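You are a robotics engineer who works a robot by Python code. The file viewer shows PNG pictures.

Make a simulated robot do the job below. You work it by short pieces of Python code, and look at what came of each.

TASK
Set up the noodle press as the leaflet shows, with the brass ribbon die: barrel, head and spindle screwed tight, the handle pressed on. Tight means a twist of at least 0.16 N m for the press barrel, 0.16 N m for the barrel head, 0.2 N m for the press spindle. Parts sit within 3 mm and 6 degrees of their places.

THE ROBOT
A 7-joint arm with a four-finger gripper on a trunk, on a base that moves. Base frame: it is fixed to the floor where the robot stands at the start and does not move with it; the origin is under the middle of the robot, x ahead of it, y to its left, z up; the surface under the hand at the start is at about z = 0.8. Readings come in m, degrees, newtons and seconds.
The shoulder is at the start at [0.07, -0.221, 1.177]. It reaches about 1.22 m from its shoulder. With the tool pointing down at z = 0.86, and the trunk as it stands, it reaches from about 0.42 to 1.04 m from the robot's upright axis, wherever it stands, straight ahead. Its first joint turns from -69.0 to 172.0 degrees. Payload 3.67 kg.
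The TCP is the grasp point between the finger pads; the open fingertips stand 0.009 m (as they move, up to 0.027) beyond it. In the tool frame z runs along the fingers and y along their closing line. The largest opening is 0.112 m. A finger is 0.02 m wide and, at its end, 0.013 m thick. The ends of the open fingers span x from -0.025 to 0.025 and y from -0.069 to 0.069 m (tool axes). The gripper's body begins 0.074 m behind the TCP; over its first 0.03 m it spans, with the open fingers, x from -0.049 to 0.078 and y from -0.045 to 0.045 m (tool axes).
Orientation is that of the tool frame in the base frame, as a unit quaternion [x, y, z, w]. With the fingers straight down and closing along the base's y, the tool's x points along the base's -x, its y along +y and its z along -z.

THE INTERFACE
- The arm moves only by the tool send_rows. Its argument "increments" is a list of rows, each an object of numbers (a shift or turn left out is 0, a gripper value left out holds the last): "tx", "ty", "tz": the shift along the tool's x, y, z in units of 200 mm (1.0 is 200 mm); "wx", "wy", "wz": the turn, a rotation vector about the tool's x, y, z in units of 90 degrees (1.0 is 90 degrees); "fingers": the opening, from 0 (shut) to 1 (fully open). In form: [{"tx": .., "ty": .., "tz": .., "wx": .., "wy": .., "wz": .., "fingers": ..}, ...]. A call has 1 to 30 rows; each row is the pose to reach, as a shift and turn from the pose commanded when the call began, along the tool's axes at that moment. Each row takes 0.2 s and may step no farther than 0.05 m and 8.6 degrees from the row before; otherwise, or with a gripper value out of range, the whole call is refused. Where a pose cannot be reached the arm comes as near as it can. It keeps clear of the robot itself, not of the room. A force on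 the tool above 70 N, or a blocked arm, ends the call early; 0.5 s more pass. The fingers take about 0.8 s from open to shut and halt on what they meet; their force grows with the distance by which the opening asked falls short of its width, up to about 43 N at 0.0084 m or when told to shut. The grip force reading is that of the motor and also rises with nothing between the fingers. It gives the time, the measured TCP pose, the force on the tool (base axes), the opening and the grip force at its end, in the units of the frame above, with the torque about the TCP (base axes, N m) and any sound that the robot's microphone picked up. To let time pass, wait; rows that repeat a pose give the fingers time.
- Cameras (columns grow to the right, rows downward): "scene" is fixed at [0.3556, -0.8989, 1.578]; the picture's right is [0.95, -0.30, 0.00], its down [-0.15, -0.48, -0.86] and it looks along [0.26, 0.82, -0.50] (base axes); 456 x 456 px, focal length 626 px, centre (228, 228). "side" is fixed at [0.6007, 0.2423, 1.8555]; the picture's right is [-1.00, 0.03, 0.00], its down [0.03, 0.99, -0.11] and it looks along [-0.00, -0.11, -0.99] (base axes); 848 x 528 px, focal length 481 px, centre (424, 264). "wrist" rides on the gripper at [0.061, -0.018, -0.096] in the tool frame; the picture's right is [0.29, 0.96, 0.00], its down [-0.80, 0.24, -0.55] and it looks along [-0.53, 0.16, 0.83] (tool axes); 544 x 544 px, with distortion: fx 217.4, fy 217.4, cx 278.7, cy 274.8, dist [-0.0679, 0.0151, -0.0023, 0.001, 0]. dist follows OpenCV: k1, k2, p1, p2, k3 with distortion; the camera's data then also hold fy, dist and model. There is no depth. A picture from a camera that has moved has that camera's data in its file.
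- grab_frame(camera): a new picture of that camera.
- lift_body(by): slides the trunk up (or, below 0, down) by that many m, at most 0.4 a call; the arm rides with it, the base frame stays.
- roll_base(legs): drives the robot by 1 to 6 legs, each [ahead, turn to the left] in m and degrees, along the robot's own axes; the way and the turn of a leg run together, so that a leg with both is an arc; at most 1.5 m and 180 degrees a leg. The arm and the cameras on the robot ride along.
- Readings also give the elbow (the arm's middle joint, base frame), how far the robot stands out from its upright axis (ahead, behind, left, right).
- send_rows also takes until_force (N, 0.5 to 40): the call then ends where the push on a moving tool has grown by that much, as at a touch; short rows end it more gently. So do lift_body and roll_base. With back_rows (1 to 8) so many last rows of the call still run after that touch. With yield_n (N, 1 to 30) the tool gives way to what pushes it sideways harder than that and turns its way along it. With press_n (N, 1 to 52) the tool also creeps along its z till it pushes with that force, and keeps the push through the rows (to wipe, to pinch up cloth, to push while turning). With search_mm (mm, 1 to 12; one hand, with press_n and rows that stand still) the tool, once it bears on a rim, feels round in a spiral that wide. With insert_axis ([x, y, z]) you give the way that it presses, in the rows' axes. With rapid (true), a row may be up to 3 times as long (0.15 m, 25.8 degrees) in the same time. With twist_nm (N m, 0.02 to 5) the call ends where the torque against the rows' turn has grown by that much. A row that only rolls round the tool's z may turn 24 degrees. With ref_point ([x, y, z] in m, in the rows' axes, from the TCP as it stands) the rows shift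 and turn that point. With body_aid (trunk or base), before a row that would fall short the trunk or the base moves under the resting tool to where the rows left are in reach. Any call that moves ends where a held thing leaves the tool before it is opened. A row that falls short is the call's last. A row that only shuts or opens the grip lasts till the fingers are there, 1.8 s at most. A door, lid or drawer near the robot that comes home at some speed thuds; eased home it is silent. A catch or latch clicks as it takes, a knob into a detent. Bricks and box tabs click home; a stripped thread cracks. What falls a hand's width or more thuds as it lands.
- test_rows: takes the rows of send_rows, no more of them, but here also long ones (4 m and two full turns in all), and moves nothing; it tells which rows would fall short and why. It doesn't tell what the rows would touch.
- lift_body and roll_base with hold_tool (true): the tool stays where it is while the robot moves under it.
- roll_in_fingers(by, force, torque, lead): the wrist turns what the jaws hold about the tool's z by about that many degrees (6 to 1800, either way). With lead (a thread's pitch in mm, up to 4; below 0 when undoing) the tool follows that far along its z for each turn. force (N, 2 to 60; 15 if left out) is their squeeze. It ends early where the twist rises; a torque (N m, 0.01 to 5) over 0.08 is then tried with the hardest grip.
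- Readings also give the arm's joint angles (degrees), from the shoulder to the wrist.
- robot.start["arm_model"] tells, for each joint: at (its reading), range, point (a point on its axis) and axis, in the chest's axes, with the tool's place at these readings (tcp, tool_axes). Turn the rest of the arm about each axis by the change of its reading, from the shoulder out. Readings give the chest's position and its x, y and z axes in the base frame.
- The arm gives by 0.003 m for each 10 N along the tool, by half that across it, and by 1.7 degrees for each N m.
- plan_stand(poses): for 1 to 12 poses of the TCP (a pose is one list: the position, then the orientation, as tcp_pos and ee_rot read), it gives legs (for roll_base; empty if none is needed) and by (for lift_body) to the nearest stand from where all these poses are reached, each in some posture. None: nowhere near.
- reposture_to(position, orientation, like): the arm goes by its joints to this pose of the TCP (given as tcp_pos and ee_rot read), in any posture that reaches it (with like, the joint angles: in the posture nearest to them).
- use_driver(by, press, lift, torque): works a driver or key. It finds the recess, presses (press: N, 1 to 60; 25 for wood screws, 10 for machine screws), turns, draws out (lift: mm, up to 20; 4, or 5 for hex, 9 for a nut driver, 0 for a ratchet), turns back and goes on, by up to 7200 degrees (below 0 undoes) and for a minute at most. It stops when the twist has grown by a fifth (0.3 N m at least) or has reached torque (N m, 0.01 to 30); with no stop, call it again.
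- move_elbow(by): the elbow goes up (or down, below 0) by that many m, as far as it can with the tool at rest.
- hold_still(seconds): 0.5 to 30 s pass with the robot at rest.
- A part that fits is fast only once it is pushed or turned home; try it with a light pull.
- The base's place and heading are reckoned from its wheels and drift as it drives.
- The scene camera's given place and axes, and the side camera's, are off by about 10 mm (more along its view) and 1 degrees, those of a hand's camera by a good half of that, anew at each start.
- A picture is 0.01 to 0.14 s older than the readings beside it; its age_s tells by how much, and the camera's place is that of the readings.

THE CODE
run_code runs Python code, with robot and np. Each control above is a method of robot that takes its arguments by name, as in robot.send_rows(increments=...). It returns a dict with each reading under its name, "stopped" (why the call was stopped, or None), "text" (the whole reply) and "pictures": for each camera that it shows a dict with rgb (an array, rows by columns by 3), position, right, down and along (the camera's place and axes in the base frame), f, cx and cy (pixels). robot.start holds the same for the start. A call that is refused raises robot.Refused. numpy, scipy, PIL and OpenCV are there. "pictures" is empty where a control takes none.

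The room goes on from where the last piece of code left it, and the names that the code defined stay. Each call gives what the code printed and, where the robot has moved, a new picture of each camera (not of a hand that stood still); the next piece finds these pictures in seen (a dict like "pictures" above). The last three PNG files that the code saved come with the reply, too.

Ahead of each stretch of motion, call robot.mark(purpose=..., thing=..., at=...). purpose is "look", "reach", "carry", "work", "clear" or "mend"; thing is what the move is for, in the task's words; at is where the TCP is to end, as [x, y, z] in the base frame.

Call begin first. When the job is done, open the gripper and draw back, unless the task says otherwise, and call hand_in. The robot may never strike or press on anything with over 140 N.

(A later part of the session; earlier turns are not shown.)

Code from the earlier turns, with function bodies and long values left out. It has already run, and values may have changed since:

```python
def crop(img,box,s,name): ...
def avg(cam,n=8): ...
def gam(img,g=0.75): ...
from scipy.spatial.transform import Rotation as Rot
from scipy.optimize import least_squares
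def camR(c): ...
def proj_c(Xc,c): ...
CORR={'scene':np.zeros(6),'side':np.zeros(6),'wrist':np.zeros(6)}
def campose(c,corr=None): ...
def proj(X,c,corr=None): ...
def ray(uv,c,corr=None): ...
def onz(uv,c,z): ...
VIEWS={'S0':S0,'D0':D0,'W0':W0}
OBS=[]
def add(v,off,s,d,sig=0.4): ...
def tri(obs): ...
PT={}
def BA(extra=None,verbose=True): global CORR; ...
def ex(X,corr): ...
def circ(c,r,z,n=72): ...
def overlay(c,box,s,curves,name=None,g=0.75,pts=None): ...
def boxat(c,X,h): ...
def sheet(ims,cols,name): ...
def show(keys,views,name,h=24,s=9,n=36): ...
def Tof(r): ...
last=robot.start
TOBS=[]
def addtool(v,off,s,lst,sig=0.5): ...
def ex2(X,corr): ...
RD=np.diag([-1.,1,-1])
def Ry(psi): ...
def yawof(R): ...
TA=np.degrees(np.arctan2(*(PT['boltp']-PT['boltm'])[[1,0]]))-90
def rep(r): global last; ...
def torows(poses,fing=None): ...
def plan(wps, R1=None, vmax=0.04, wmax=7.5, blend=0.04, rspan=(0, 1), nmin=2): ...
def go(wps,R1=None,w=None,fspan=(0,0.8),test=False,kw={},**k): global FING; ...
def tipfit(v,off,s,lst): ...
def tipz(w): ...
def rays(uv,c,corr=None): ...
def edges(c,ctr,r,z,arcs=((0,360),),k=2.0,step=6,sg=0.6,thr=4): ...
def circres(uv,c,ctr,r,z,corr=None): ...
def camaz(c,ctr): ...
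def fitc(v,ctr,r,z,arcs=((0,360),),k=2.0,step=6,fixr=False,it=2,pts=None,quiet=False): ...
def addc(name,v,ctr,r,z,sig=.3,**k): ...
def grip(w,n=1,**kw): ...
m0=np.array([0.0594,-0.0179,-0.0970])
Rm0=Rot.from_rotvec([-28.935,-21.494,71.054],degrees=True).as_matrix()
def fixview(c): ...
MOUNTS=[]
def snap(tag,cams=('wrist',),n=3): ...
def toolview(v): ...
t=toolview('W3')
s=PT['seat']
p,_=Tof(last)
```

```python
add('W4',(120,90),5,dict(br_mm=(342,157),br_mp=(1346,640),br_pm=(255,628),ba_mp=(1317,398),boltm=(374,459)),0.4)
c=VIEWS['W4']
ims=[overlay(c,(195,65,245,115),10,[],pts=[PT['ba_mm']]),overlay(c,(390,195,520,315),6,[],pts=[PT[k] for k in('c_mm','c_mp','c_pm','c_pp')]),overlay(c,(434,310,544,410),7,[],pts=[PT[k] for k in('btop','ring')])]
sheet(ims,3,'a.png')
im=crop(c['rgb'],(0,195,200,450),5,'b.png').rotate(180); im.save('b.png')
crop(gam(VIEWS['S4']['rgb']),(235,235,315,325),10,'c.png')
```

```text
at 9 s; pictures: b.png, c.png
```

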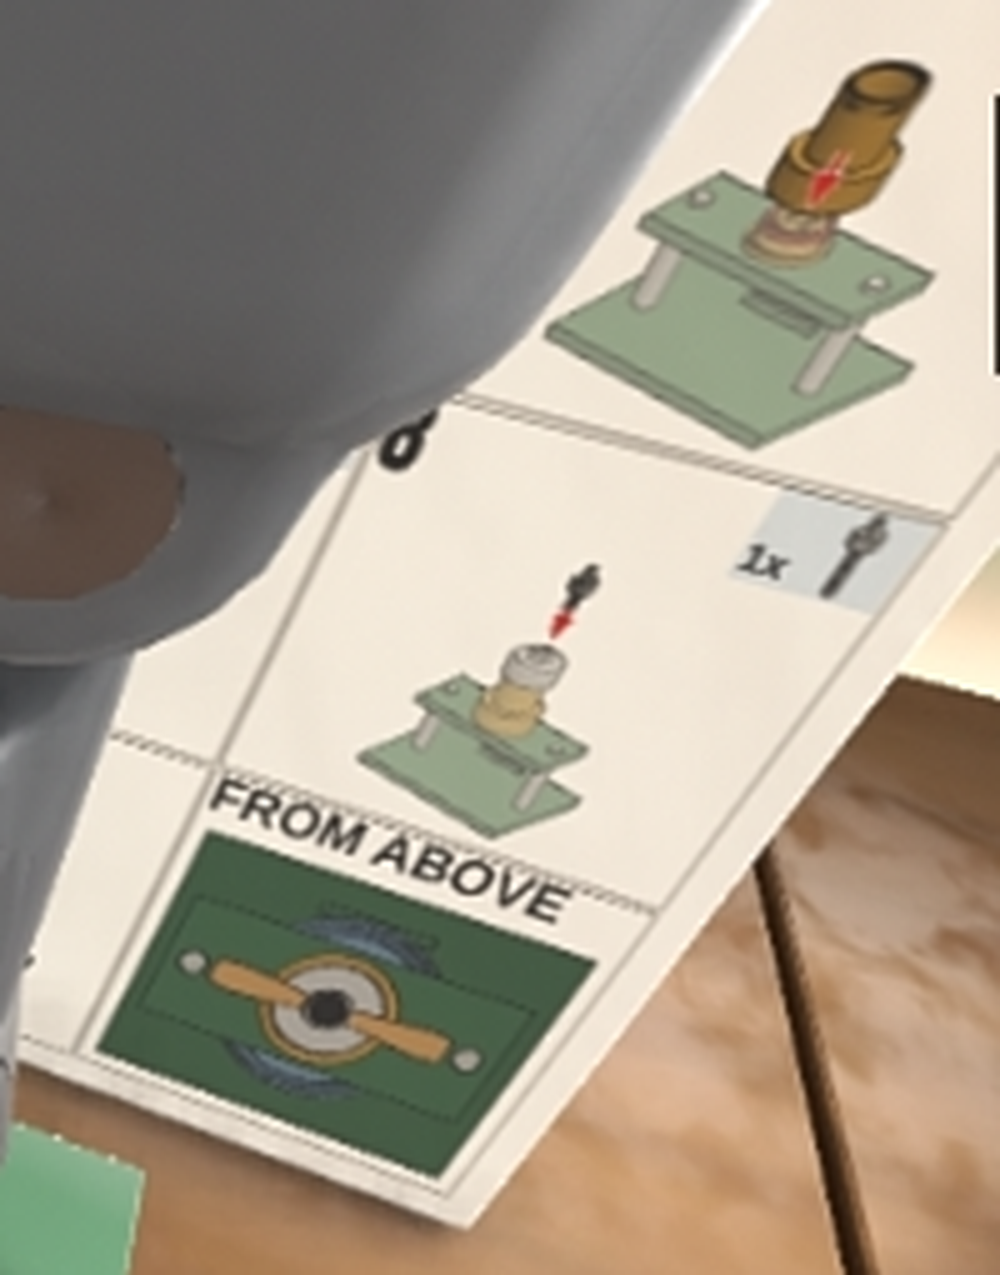

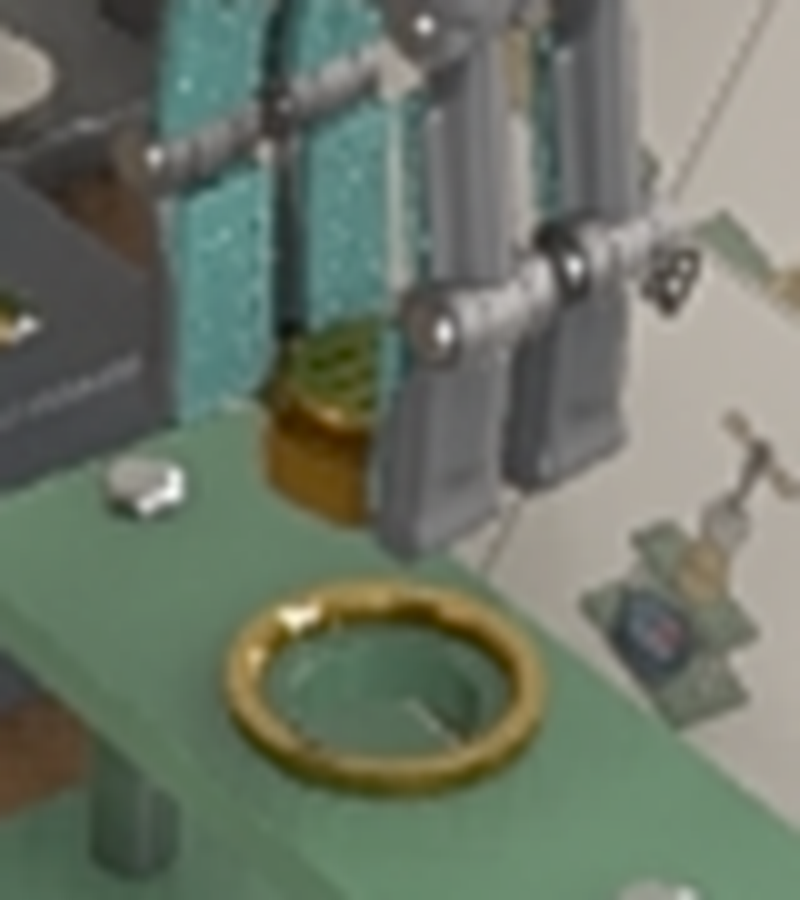

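View /workdir/runs/start0/a.png

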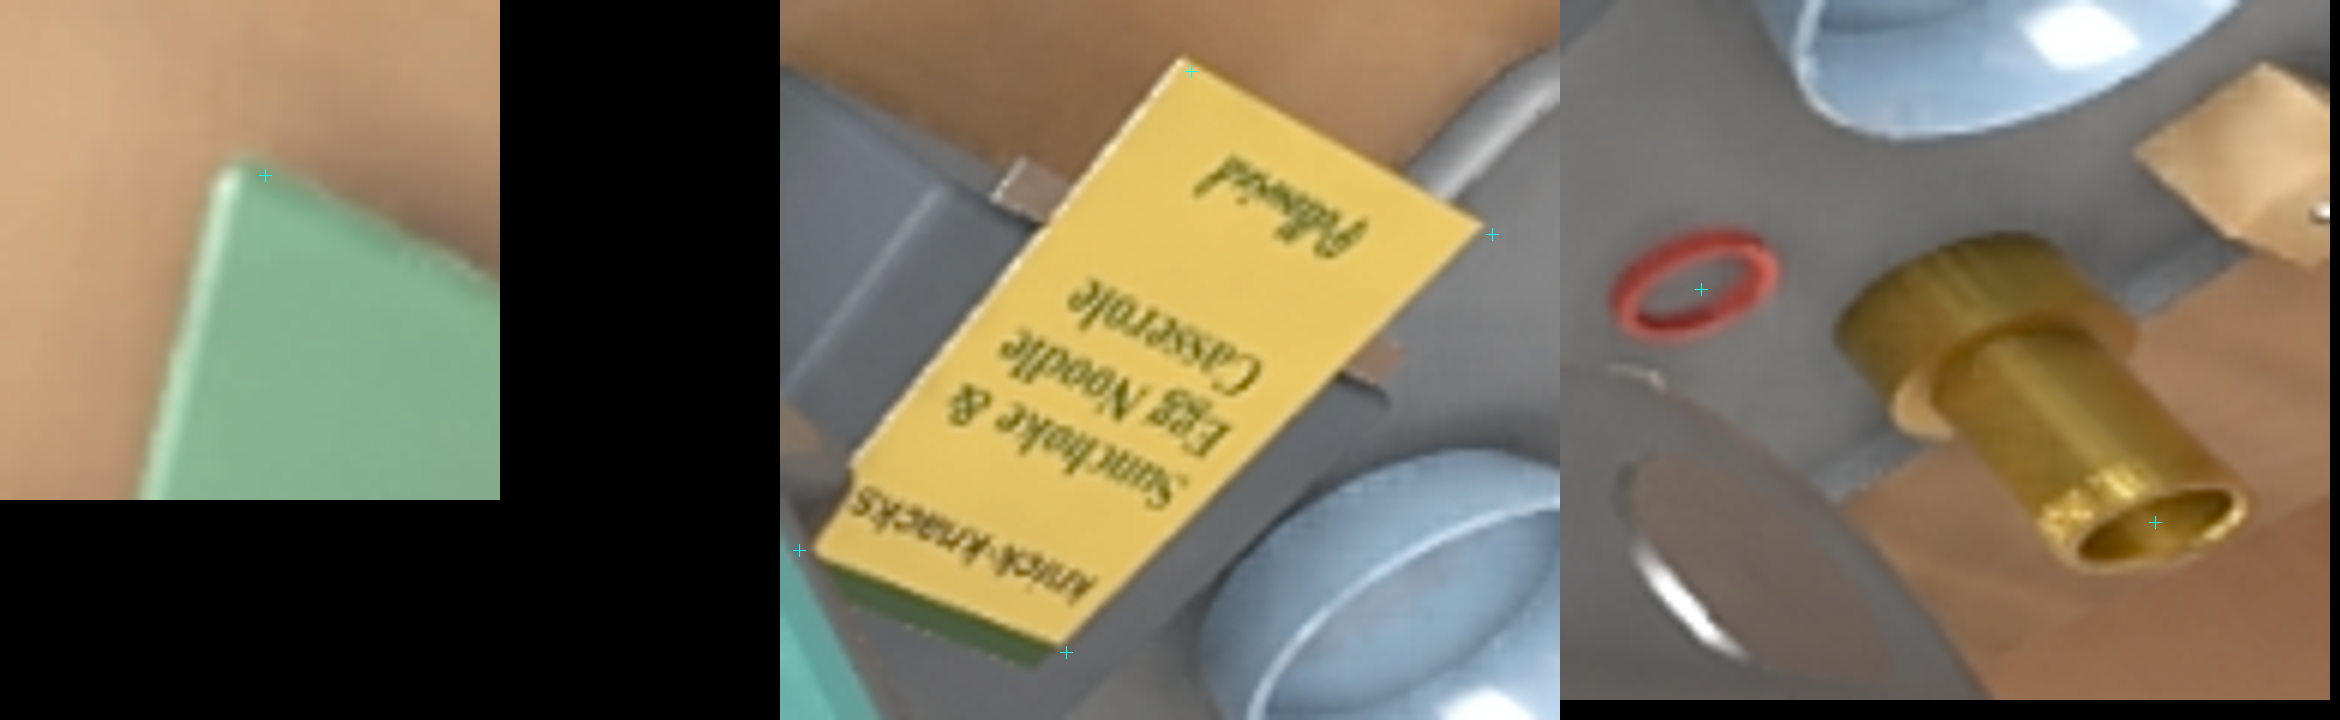

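```python
add('W4',(195,65),10,dict(ba_mm=(228,160)),0.5)
add('W4',(390-130,195),6,dict(c_mm=(1183,58),c_mp=(1483,224),c_pp=(1060,647)),0.4)
add('W4',(434-1560/7,310),7,dict(btop=(2156,524),ring=(1697,284)),0.4)
def campose(c,corr=None):
    corr=corr or CORR
    k=corr[c['name']]; R=camR(c) if '_R' not in c else c['_R']; p=np.array(c['position'])
    n=corr.get(c.get('id'))
    if n is not None: R=Rot.from_rotvec(n[3:]).as_matrix()@R; p=p+n[:3]
    return p+R@k[:3], R@Rot.from_rotvec(k[3:]).as_matrix()
def toolview(v):
    c=dict(VIEWS[v]); R=RD@Rm0; c.pop('id',None); c.pop('_R',None)
    c.update(position=RD@m0,right=R[:,0],down=R[:,1],along=R[:,2],tcp=np.zeros(3),R=RD); VIEWS['T'+v]=c; return 'T'+v
def BA(extra=None,show=()):
    global CORR
    names=sorted({o[1] for o in OBS}); names=[n for n in names if sum(o[1]==n for o in OBS)>=2]
    X0=np.array([PT[n] if n in PT else tri([(o[0],o[2]) for o in OBS if o[1]==n]) for n in names])
    byv={}
    for o in OBS:
        if o[1] in names: byv.setdefault(o[0],[]).append(o)
    wv=[v for v in byv if v[0]=='W']
    for v in byv: VIEWS[v]['_R']=camR(VIEWS[v])
    for v in wv: VIEWS[v]['id']=v
    cn=['scene','side','wrist']+wv; N=6*len(cn)
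    sig=np.r_[[.007,.007,.012],[.012]*3,[.007,.007,.012],[.012]*3,[.004]*3,[.007]*3,np.tile([.0006]*3+[.002]*3,len(wv))]
    pre={v:([names.index(o[1]) for o in os_],np.array([o[2] for o in os_]),np.array([o[3] for o in os_])[:,None]) for v,os_ in byv.items()}
    tb={}
    for v,Xt,uv,sg in TOBS:
        tb.setdefault(v,[]).append((Xt,uv,sg))
    tb2=[]
    for v,l in tb.items():
        c=VIEWS[toolview(v)] if v[0]=='W' else VIEWS[v]
        tb2.append((c,c['tcp']+np.array([a[0] for a in l])@c['R'].T,np.array([a[1] for a in l]),np.array([a[2] for a in l])[:,None]))
    def f(x):
        corr={c:x[6*i:6*i+6] for i,c in enumerate(cn)}; X=x[N:].reshape(-1,3)
        r=[x[:N]/sig]
        for v,(idx,uv,sg) in pre.items(): r.append(((proj(X[idx],VIEWS[v],corr)-uv)/sg).ravel())
        for c,Xw,uv,sg in tb2: r.append(((proj(Xw,c,corr)-uv)/sg).ravel())
        if extra: r.append(np.array(extra(dict(zip(names,X)),corr)).ravel())
        return np.concatenate(r)
    s=least_squares(f,np.r_[np.concatenate([CORR.get(c,np.zeros(6)) for c in cn]),X0.ravel()],loss='soft_l1',f_scale=2,x_scale=0.001,max_nfev=15)
    CORR={c:s.x[6*i:6*i+6] for i,c in enumerate(cn)}
    PT.update(dict(zip(names,s.x[N:].reshape(-1,3))))
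    sd=np.sqrt(np.diag(np.linalg.inv(s.jac.T@s.jac)))
    for i,c in enumerate(cn): print(c,np.round(CORR[c][:3]*1e3,1),np.round(np.degrees(CORR[c][3:]),2))
    for i,n in enumerate(names):
        if show=='all' or n in show: print(n,np.round(PT[n],4),'sd',np.round(sd[N+3*i:N+3+3*i]*1e3,1),[ (o[0],round(float(np.linalg.norm(proj(PT[n],VIEWS[o[0]])[0]-o[2])),1)) for o in OBS if o[1]==n])
def ex3(X,corr):
    r=ex(X,corr)
    r+=list((X['seat']-(X['boltm']+X['boltp'])/2)[:2]/.0003)
    r+=list((X['seat']-(X['br_mm']+X['br_mp']+X['br_pm']+X['br_pp'])/4)[:2]/.0003)
    r+=list((X['br_mm']+X['br_pp']-X['br_mp']-X['br_pm'])/.0005)
    return r
BA(ex3,'all')
zb=PT['br_mm'][2]
az=camaz(VIEWS['W4'],PT['seat'])
fitc('W4',PT['seat'],.0175,zb,arcs=((az-75,az+70),),k=3)
fitc('W4',PT['seat'],.027,zb+.001,arcs=((az-95,az+45),),k=3)
t=toolview('W4'); fitc(t,(0.0,0),.0222,-.0195,arcs=((-60,60),(140,220)),k=2)
for z in(-.032,-.034,-.036): fitc(t,(0.0,0),.0222,z,arcs=((150,240),),k=2,fixr=True)
```

```text
scene [  3.7   5.2 -19.3] [-0.24  0.    0.08]
side [-0.6  0.5 -2.2] [-0.13  0.09 -0.42]
wrist [-4.2 -0.1 -2. ] [-0.62 -0.28  0.42]
W0 [ 0.2 -0.3  0.4] [-0.02 -0.1  -0.07]
W1 [ 0.6 -0.   0.5] [ 0.02 -0.07  0.  ]
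W2 [-0.7  0.  -0.3] [-0.    0.05  0.01]
W4 [ 0.2  0.6 -0.1] [ 0.09  0.02 -0.07]
ba_mm [ 0.6564 -0.2053  0.8085] sd [0.9 0.9 1.3] [('S0', 0.4), ('D0', 0.5), ('W0', 0.2), ('W4', 0.3)]
ba_mp [ 0.6009 -0.0154  0.8081] sd [0.8 0.7 1.2] [('S0', 0.4), ('D0', 0.6), ('W0', 1.0), ('W4', 0.3)]
ba_pm [ 0.7976 -0.1636  0.8084] sd [1.3 1.2 1.3] [('S0', 0.1), ('D0', 0.1)]
ba_pp [0.742  0.0256 0.8083] sd [1.2 0.9 1.3] [('D0', 0.2), ('W0', 0.2)]
boltm [ 0.7202 -0.1619  0.8992] sd [0.9 0.8 1.2] [('S0', 0.5), ('D0', 0.3), ('W4', 0.2)]
boltp [ 0.6782 -0.0182  0.8992] sd [0.9 0.9 1.2] [('S0', 0.3), ('D0', 0.1)]
bowl [0.5914 0.2939 0.8347] sd [0.9 1.4 1.8] [('S0', 0.0), ('D0', 0.0)]
br_mm [ 0.6881 -0.1869  0.8942] sd [0.8 0.8 1.1] [('S0', 0.2), ('D0', 0.3), ('W4', 0.2)]
br_mp [ 0.6377 -0.0146  0.8942] sd [0.6 0.7 1. ] [('S0', 0.1), ('D0', 0.5), ('W4', 0.2)]
br_pm [ 0.7605 -0.1655  0.8945] sd [1.  0.8 1.1] [('S0', 0.4), ('D0', 0.2), ('W4', 0.4)]
br_pp [0.7099 0.0069 0.8945] sd [0.8 0.8 1.1] [('S0', 0.5), ('D0', 0.4)]
btop [0.6567 0.4836 0.876 ] sd [0.6 1.4 1. ] [('W1', 0.0), ('S1', 0.1), ('D1', 0.2), ('W4', 0.1)]
c_mm [0.583  0.0397 0.8726] sd [0.6 0.7 1. ] [('S0', 0.4), ('W0', 0.7), ('W4', 0.2)]
c_mp [0.5592 0.1124 0.8725] sd [0.6 0.8 1. ] [('S0', 0.2), ('W0', 0.1), ('W4', 0.1)]
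c_pm [0.6834 0.073  0.8735] sd [0.9 0.8 1.4] [('S0', 0.3), ('D0', 0.1), ('W0', 0.2)]
c_pp [0.6603 0.1452 0.8733] sd [0.6 0.8 1. ] [('S0', 0.3), ('D0', 0.1), ('W0', 0.3), ('W4', 0.0)]
die [0.719  0.328  0.8211] sd [0.7 0.7 1.3] [('S0', 0.4), ('D0', 0.1), ('W0', 0.5), ('W1', 0.1), ('W2', 0.4)]
dough [0.763  0.5124 0.843 ] sd [1.2 1.9 2.2] [('S0', 0.1), ('D0', 0.1)]
gdie [0.7991 0.2955 0.821 ] sd [1.1 1.1 1.4] [('S0', 0.2), ('D0', 0.2), ('W0', 0.4)]
head [0.5045 0.4415 0.8395] sd [0.8 1.7 1.8] [('S0', 0.2), ('D0', 0.2), ('W0', 0.0)]
hub [0.4459 0.391  0.8232] sd [0.8 1.6 1.9] [('S0', 0.3), ('D0', 0.2), ('W0', 0.3)]
knob [0.7345 0.2618 0.8236] sd [0.7 0.6 1.3] [('S0', 0.3), ('D0', 0.4), ('W0', 0.2), ('W1', 0.0)]
ring [0.7053 0.3983 0.8063] sd [0.9 1.6 1.5] [('S0', 0.3), ('D0', 0.2), ('W4', 0.3)]
sdie [0.7573 0.4391 0.821 ] sd [1.1 1.5 1.4] [('S0', 0.2), ('D0', 0.1)]
seat [ 0.6991 -0.09    0.8998] sd [0.7 0.7 1.4] [('S0', 0.2), ('D0', 0.5)]
spin [0.5691 0.4635 0.8868] sd [0.8 1.7 1.6] [('S0', 0.3), ('D0', 0.2), ('W0', 0.0)]
W4 ctr [ 0.6991 -0.0894] r 0.0173 z 0.8942 n 25 med 0.08
W4 ctr [ 0.6983 -0.09  ] r 0.0267 z 0.8952 n 20 med 0.18
TW4 ctr [ 0.0005 -0.0003] r 0.0220 z -0.0195 n 29 med 0.11
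TW4 ctr [ 0.0008 -0.0005] r 0.0222 z -0.0320 n 13 med 0.02
TW4 ctr [0.0006 0.0007] r 0.0222 z -0.0340 n 8 med 0.28
TW4 ctr [-0.0001  0.0019] r 0.0222 z -0.0360 n 4 med 0.25
at 9 s; pictures: none, as the robot has not moved
```

```python
def est(v):
    c=VIEWS[v]; n=CORR.get(v,np.zeros(6)); return c['tcp']+n[:3]
def inhand(v,off): return Rot.from_euler('z',yawof(VIEWS[v]['R']),degrees=True).apply([off[0],off[1],0])
SEAT=np.array([0.6990,-0.0897,0.8942])
d=SEAT-est('W4')-inhand('W4',(.0005,-.0003)); print(d)
p,_=Tof(last)
go([[p[0]+d[0],p[1]+d[1],0.9385]],Ry(TA+7.5),vmax=0.015)
snap(5,('wrist','scene'))
c=VIEWS['W5']
overlay(c,(120,90,440,330),5,[circ(SEAT,.027,.895),circ(SEAT,.0225,.899)],'a.png',pts=[PT[k] for k in('br_mm','br_mp','br_pm','boltm','ba_mp')],g=.85)
crop(gam(VIEWS['S5']['rgb']),(235,255,315,335),10,'c.png')
```

```text
[ 0.0017948  -0.00111602 -0.08755276]
t 10.7 tcp [0.6996, -0.0886, 0.9387] yaw 24.2 tilt [0.31 0.18] F [0.5, 0.6, -2.4] T [0.02, -0.02, 0.01] w 0.044 gf 33.6 stopped None J [126.5, 23.7, 39.6, 108.8, -62.5, -51.6, 36.0]
  | joints allow a turn about the tool's z of: [190.0, -210.0]
cam-derived tcp [ 0.7004 -0.089   0.9375] minus read [ 0.8 -0.4 -1.2]
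at 11 s; pictures: scene, wrist, side, a.png, c.png
```

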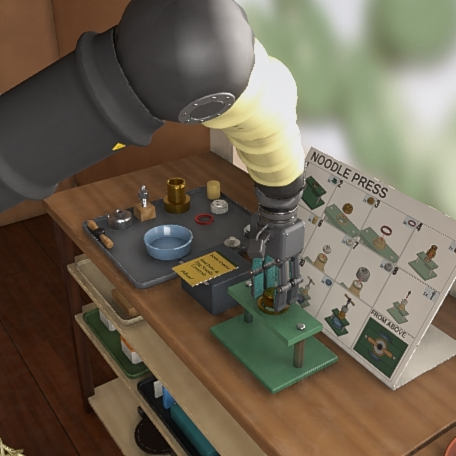

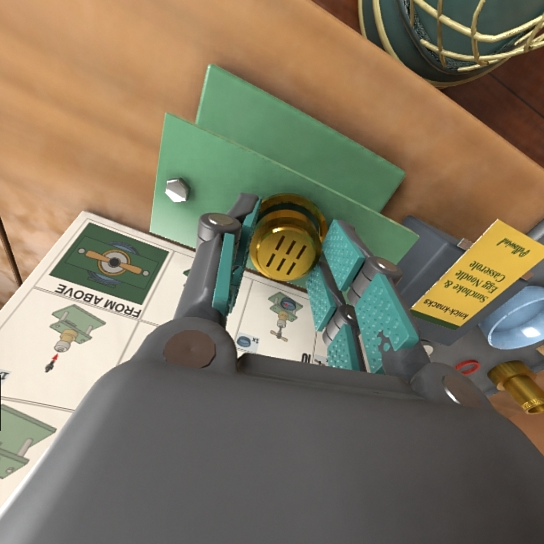

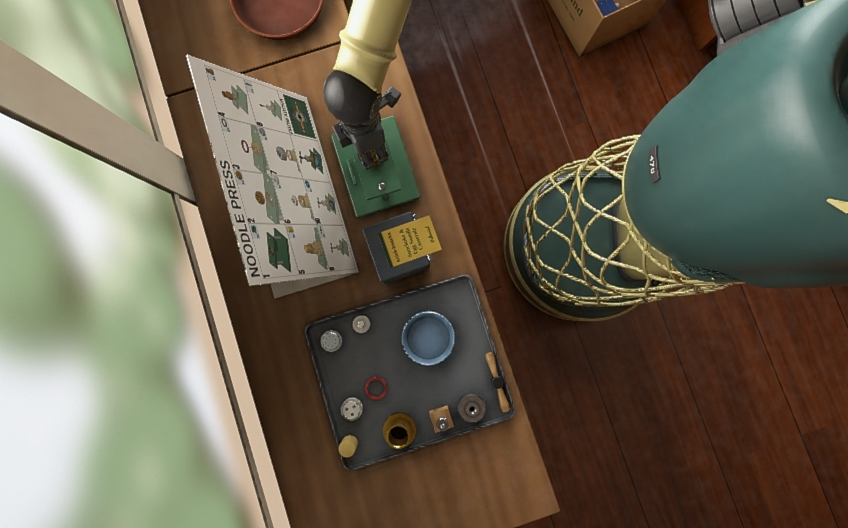

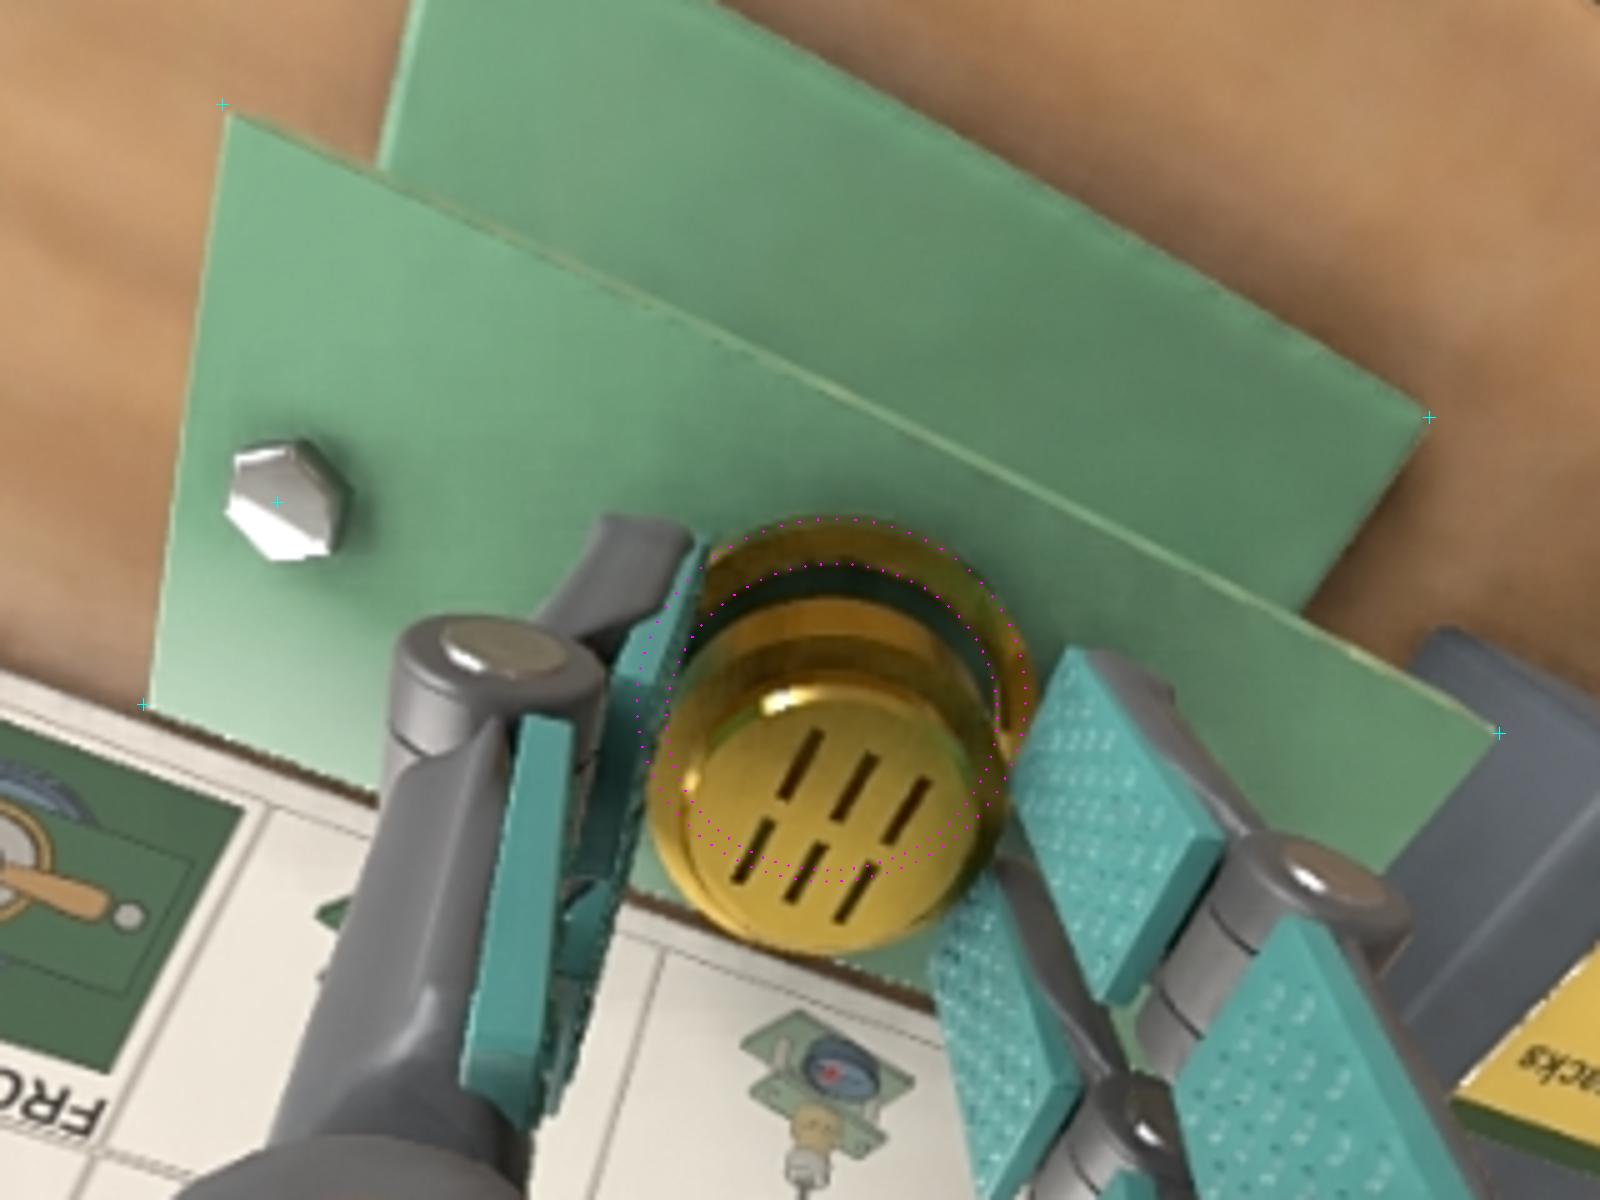

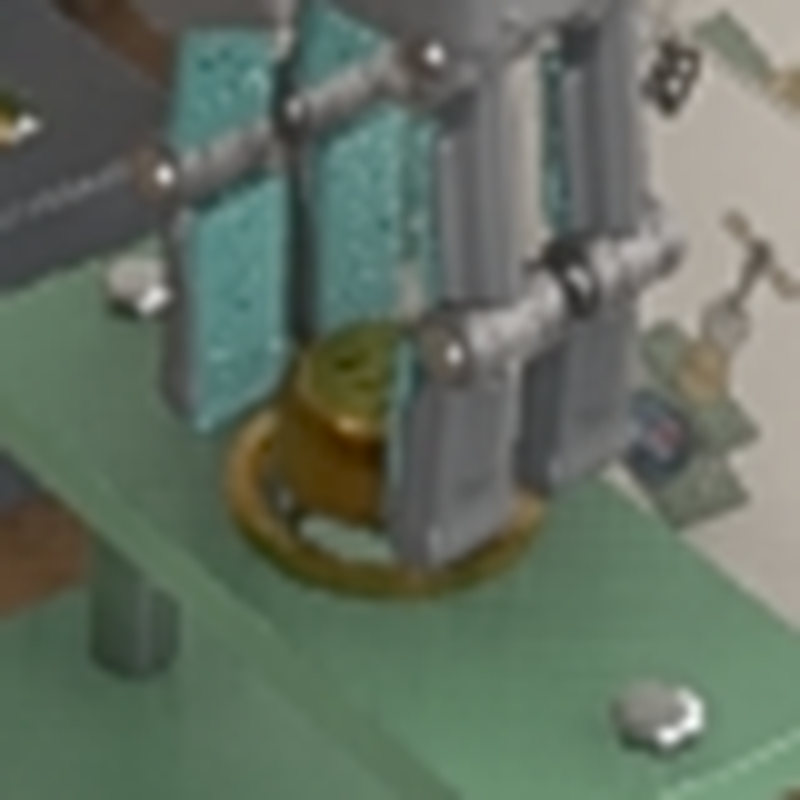

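```python
add('W5',(120,90),5,dict(br_mm=(226,110),br_mp=(1500,734),br_pm=(147,707),ba_mp=(1429,416),boltm=(279,504)),0.4)
BA(ex3,('seat','br_mm','br_mp','br_pm','boltm'))
SEAT=np.r_[PT['seat'][:2],PT['br_mm'][2]]
az=camaz(VIEWS['W5'],SEAT)
fitc('W5',SEAT,.027,SEAT[2]+.001,arcs=((az-95,az+35),),k=2)
fitc('W5',SEAT,.0228,SEAT[2]+.005,arcs=((az-85,az+45),),k=2)
print(est('W5'), SEAT-est('W5')-inhand('W5',(.0005,-.0003)))
```

```text
scene [  3.8   5.2 -19.2] [-0.24 -0.01  0.07]
side [-0.8  0.6 -2. ] [-0.13  0.1  -0.43]
wrist [-4.2 -0.1 -2. ] [-0.64 -0.28  0.43]
W0 [ 0.2 -0.3  0.4] [-0.02 -0.09 -0.05]
W1 [ 0.5 -0.   0.5] [ 0.02 -0.07  0.01]
W2 [-0.7  0.1 -0.3] [-0.    0.05  0.02]
W4 [ 0.3  0.8 -0.2] [ 0.09  0.02 -0.05]
W5 [-0.1 -0.1  0.1] [ 0.   -0.01 -0.04]
boltm [ 0.7203 -0.1618  0.8992] sd [0.7 0.6 1.1] [('S0', 0.5), ('D0', 0.3), ('W4', 0.2), ('W5', 0.1)]
br_mm [ 0.6882 -0.1866  0.8941] sd [0.6 0.6 0.9] [('S0', 0.2), ('D0', 0.3), ('W4', 0.3), ('W5', 0.1)]
br_mp [ 0.6378 -0.0145  0.8941] sd [0.5 0.6 0.9] [('S0', 0.1), ('D0', 0.5), ('W4', 0.2), ('W5', 0.1)]
br_pm [ 0.7606 -0.1652  0.8944] sd [0.8 0.6 0.9] [('S0', 0.4), ('D0', 0.2), ('W4', 0.4), ('W5', 0.1)]
seat [ 0.6992 -0.0898  0.8997] sd [0.6 0.6 1.4] [('S0', 0.1), ('D0', 0.5)]
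W5 ctr [ 0.6982 -0.0898] r 0.0269 z 0.8951 n 16 med 0.22
W5 ctr [ 0.6998 -0.0893] r 0.0234 z 0.8991 n 21 med 0.08
[ 0.70034988 -0.08917333  0.9376263 ] [-0.00173776 -0.00057165 -0.04356058]
at 11 s; pictures: none, as the robot has not moved
```

```python
def lower(dxy,dz,force=5,first=0.002,step=0.003,R1=None,**kw):
    p,R=Tof(last); R1=R if R1 is None else R1
    zs=[first]+list(np.arange(first+step,dz,step))+[dz]
    poses=[(p+[dxy[0],dxy[1],-z],R1) for z in zs]
    return rep(robot.send_rows(increments=torows(poses),until_force=force,**kw))
lower((-.0017,-.0006),0.014,force=5,R1=Ry(TA+7.5))
snap(6,('wrist','scene'))
c=VIEWS['W6']
overlay(c,(120,90,440,330),5,[circ(SEAT,.027,.895),circ(SEAT,.0225,.899)],'a.png',pts=[PT[k] for k in('br_mm','br_mp','br_pm','boltm','ba_mp')],g=.85)
crop(gam(VIEWS['S6']['rgb']),(235,255,315,335),10,'c.png')
```

```text
t 11.8 tcp [0.6977, -0.089, 0.9356] yaw 23.8 tilt [-0.45 -0.09] F [-0.4, 0.1, -3.3] T [0.0, 0.0, -0.01] w 0.044 gf 34.1 stopped stopped in row 3: the force on the tool changed by as much as was asked; the commanded pose now lies on the row's line, as far along as the tool got J [126.4, 23.4, 39.3, 108.7, -62.0, -51.8, 36.3]
  | joints allow a turn about the tool's z of: [190.0, -210.0] | stopped in row 3: the force on the tool changed by as much as was asked; the commanded pose now lies on the row's line, as far along as the tool got
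cam-derived tcp [ 0.6971 -0.0905  0.9352] minus read [-0.6 -1.5 -0.4]
at 12 s; pictures: scene, wrist, side, a.png, c.png
```

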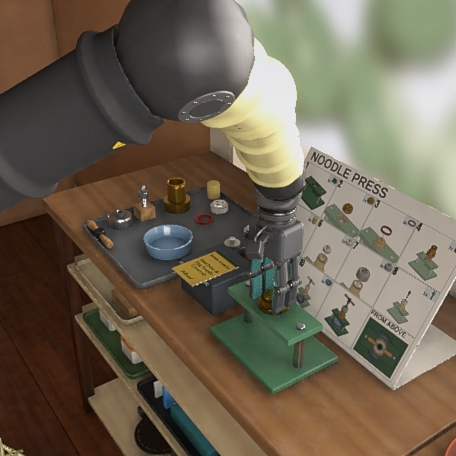

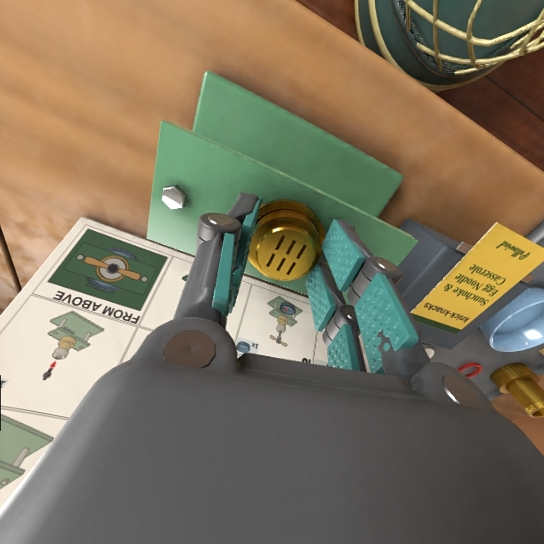

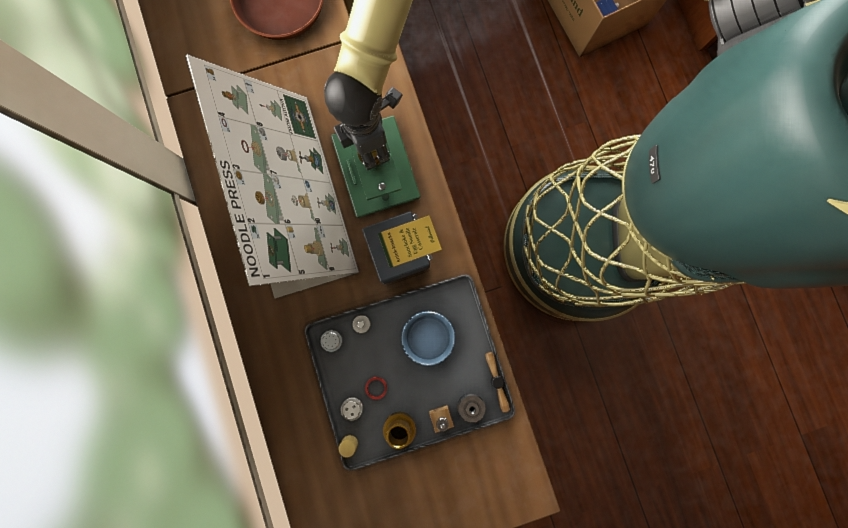

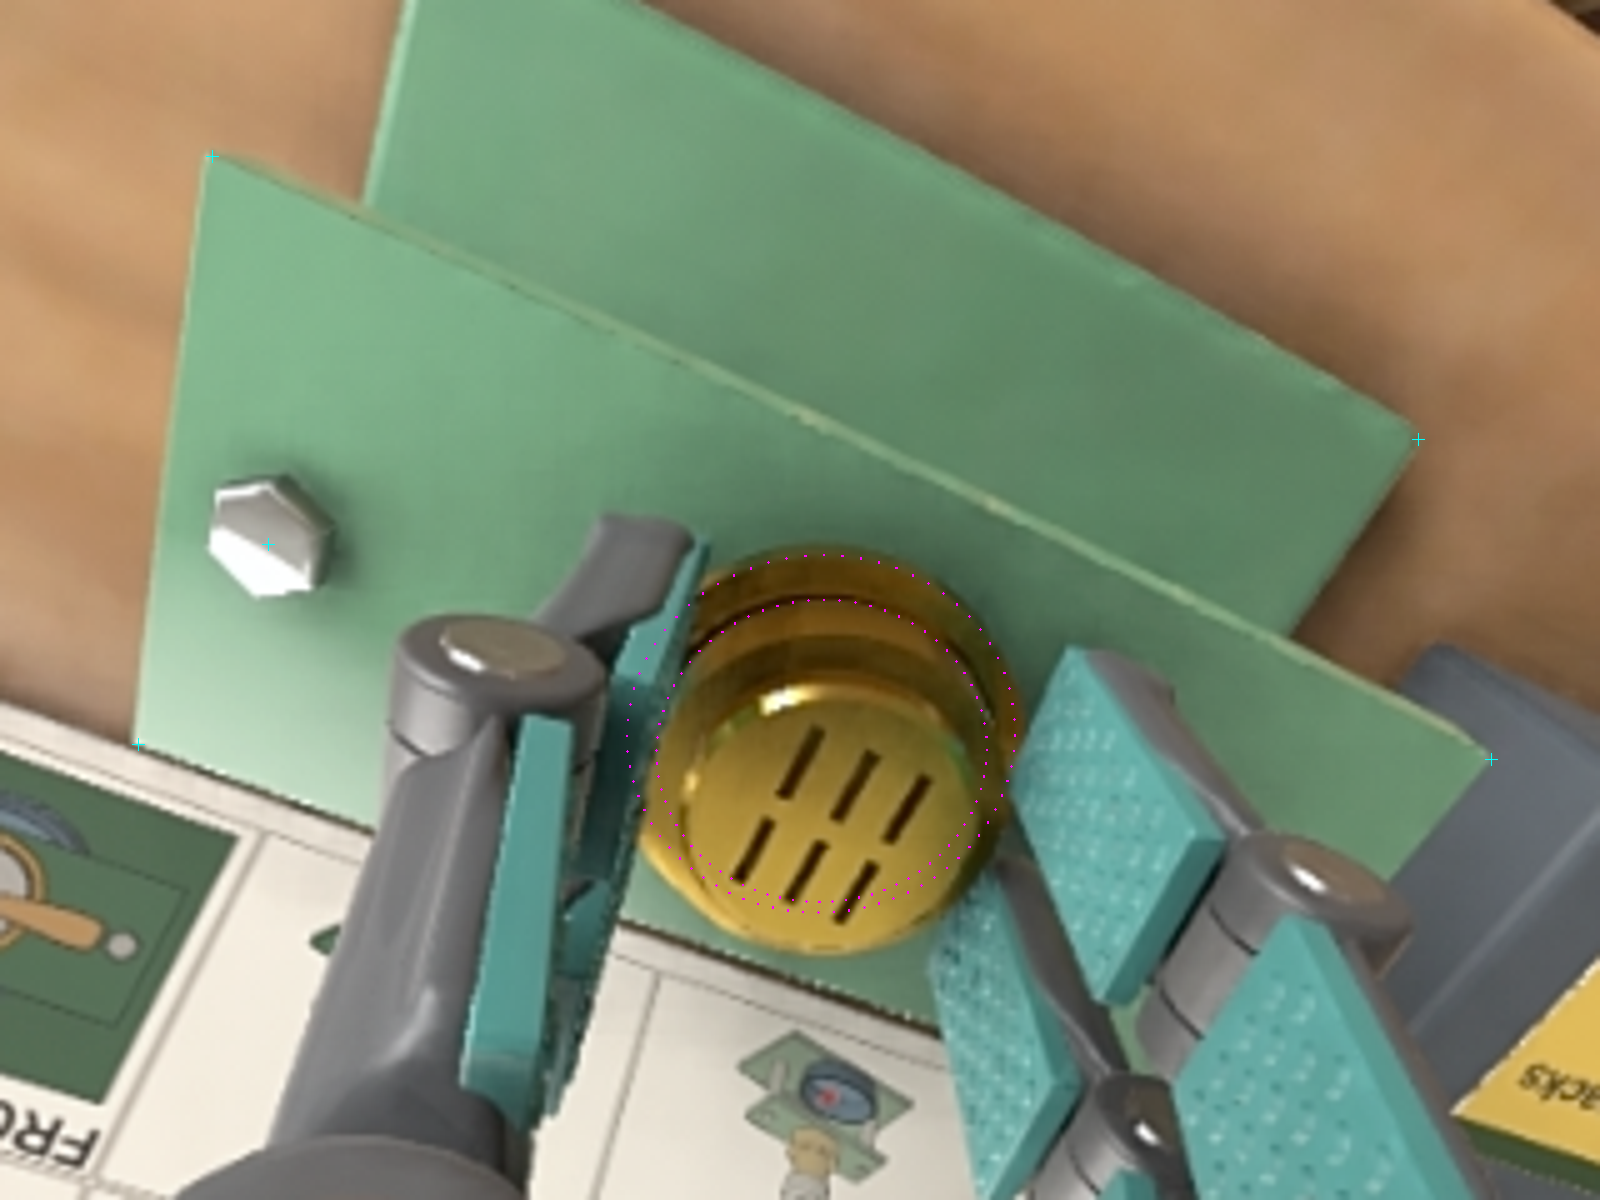

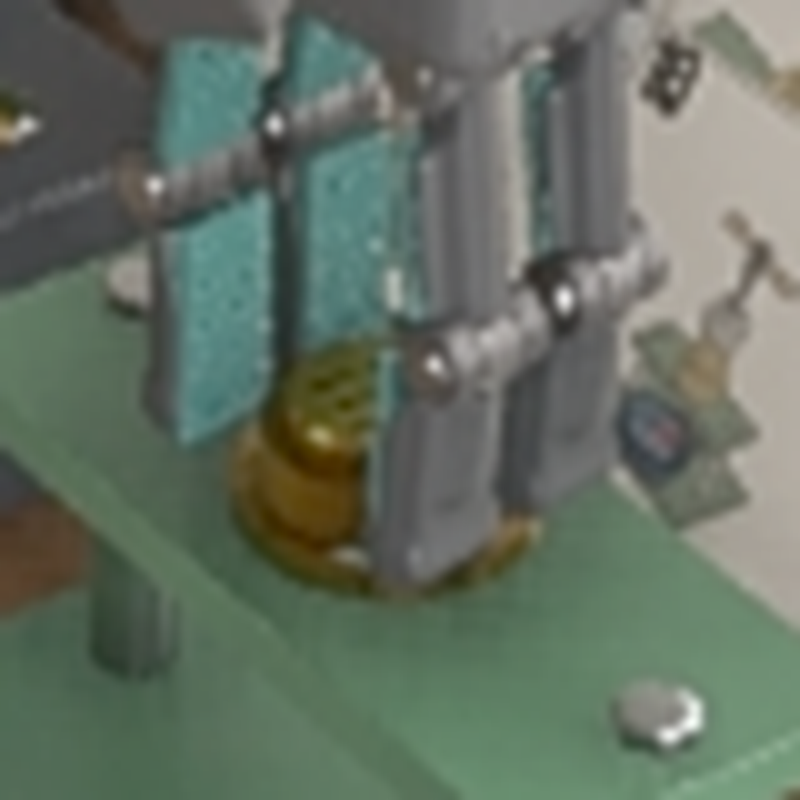

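```python
add('W6',(120,90),5,dict(br_mm=(208,150),br_mp=(1493,758),br_pm=(133,745),ba_mp=(1419,437),boltm=(264,541)),0.4)
def locate(v,names=None):
    # pose nuisance of one wrist view against the known map
    c=VIEWS[v]; c['id']=v; os_=[o for o in OBS if o[0]==v and o[1] in PT]
    X=np.array([PT[o[1]] for o in os_]); uv=np.array([o[2] for o in os_]); sg=np.array([o[3] for o in os_])[:,None]
    def f(x):
        corr=dict(CORR); corr[v]=x; return np.r_[((proj(X,c,corr)-uv)/sg).ravel(),x/([.0008]*3+[.002]*3)]
    s=least_squares(f,np.zeros(6),x_scale=.001); CORR[v]=s.x; print(v,'nuis',np.round(s.x[:3]*1e3,1),np.round(np.degrees(s.x[3:]),2),'est',np.round(est(v),4),'res',np.round(abs(s.fun[:-6]).max(),1))
locate('W6')
c=VIEWS['W6']; d=SEAT-est('W6')-inhand('W6',(.0005,-.0003))-c['R'][:,2]*[.033,.033,0]; print(d)
lower(d[:2]*0.85,0.011,force=8,first=0.0003,step=0.002)
```

```text
W6 nuis [ 0.4  0.4 -0.5] [0.04 0.04 0.02] est [ 0.6974 -0.0901  0.9347] res 1.1
[ 0.00141978  0.00048491 -0.04060394]
t 13.1 tcp [0.6981, -0.0886, 0.9348] yaw 23.7 tilt [-0.51 -0.34] F [-3.7, -1.3, -1.2] T [-0.06, 0.11, -0.03] w 0.044 gf 33.5 stopped stopped in row 4: the force on the tool changed by as much as was asked; the commanded pose now lies on the row's line, as far along as the tool got J [126.3, 23.1, 39.2, 108.5, -61.8, -51.9, 36.0]
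  | joints allow a turn about the tool's z of: [190.0, -210.0] | stopped in row 4: the force on the tool changed by as much as was asked; the commanded pose now lies on the row's line, as far along as the tool got
at 13 s; pictures: scene, wrist, side
```

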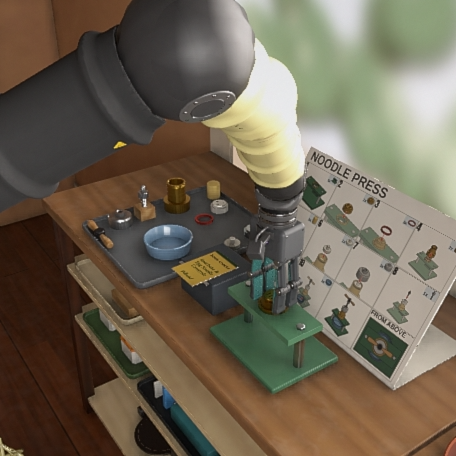

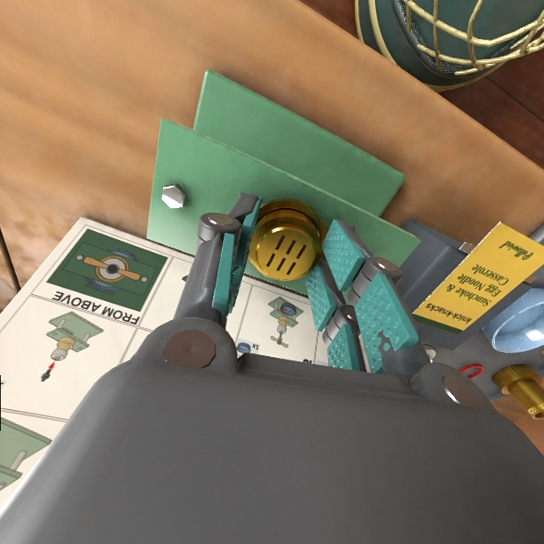

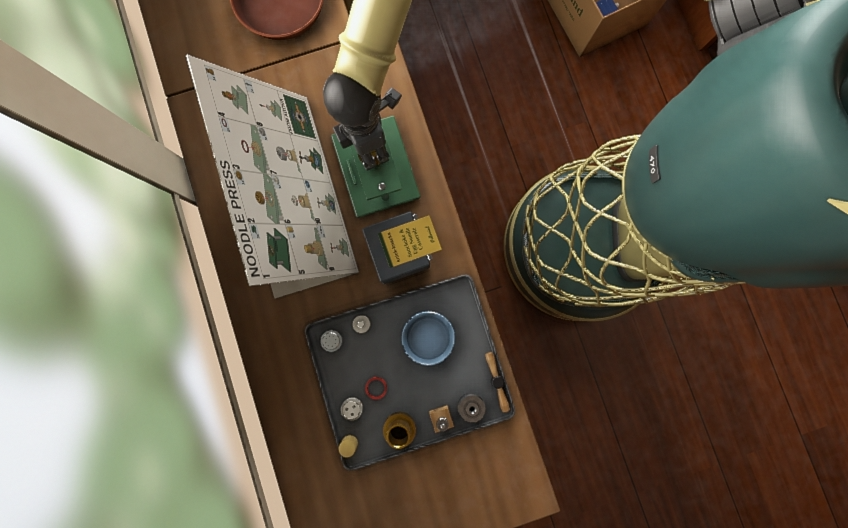

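```python
snap(7,('wrist','scene','side'),n=4)
c=VIEWS['W7']
sheet([overlay(VIEWS[k],(235,185,335,295),7,[],g=.6) for k in('W5','W7')],2,'a.png')
sheet([overlay(VIEWS[k],(245,275,305,325),12,[],g=.7) for k in('S4','S7')],2,'b.png')
overlay(VIEWS['D7'],(345,125,400,180),14,[],'c.png',g=.6)
```

```text
cam-derived tcp [ 0.6978 -0.0901  0.9351] minus read [-0.3 -1.5  0.3]
at 13 s; pictures: a.png, b.png, c.png
```

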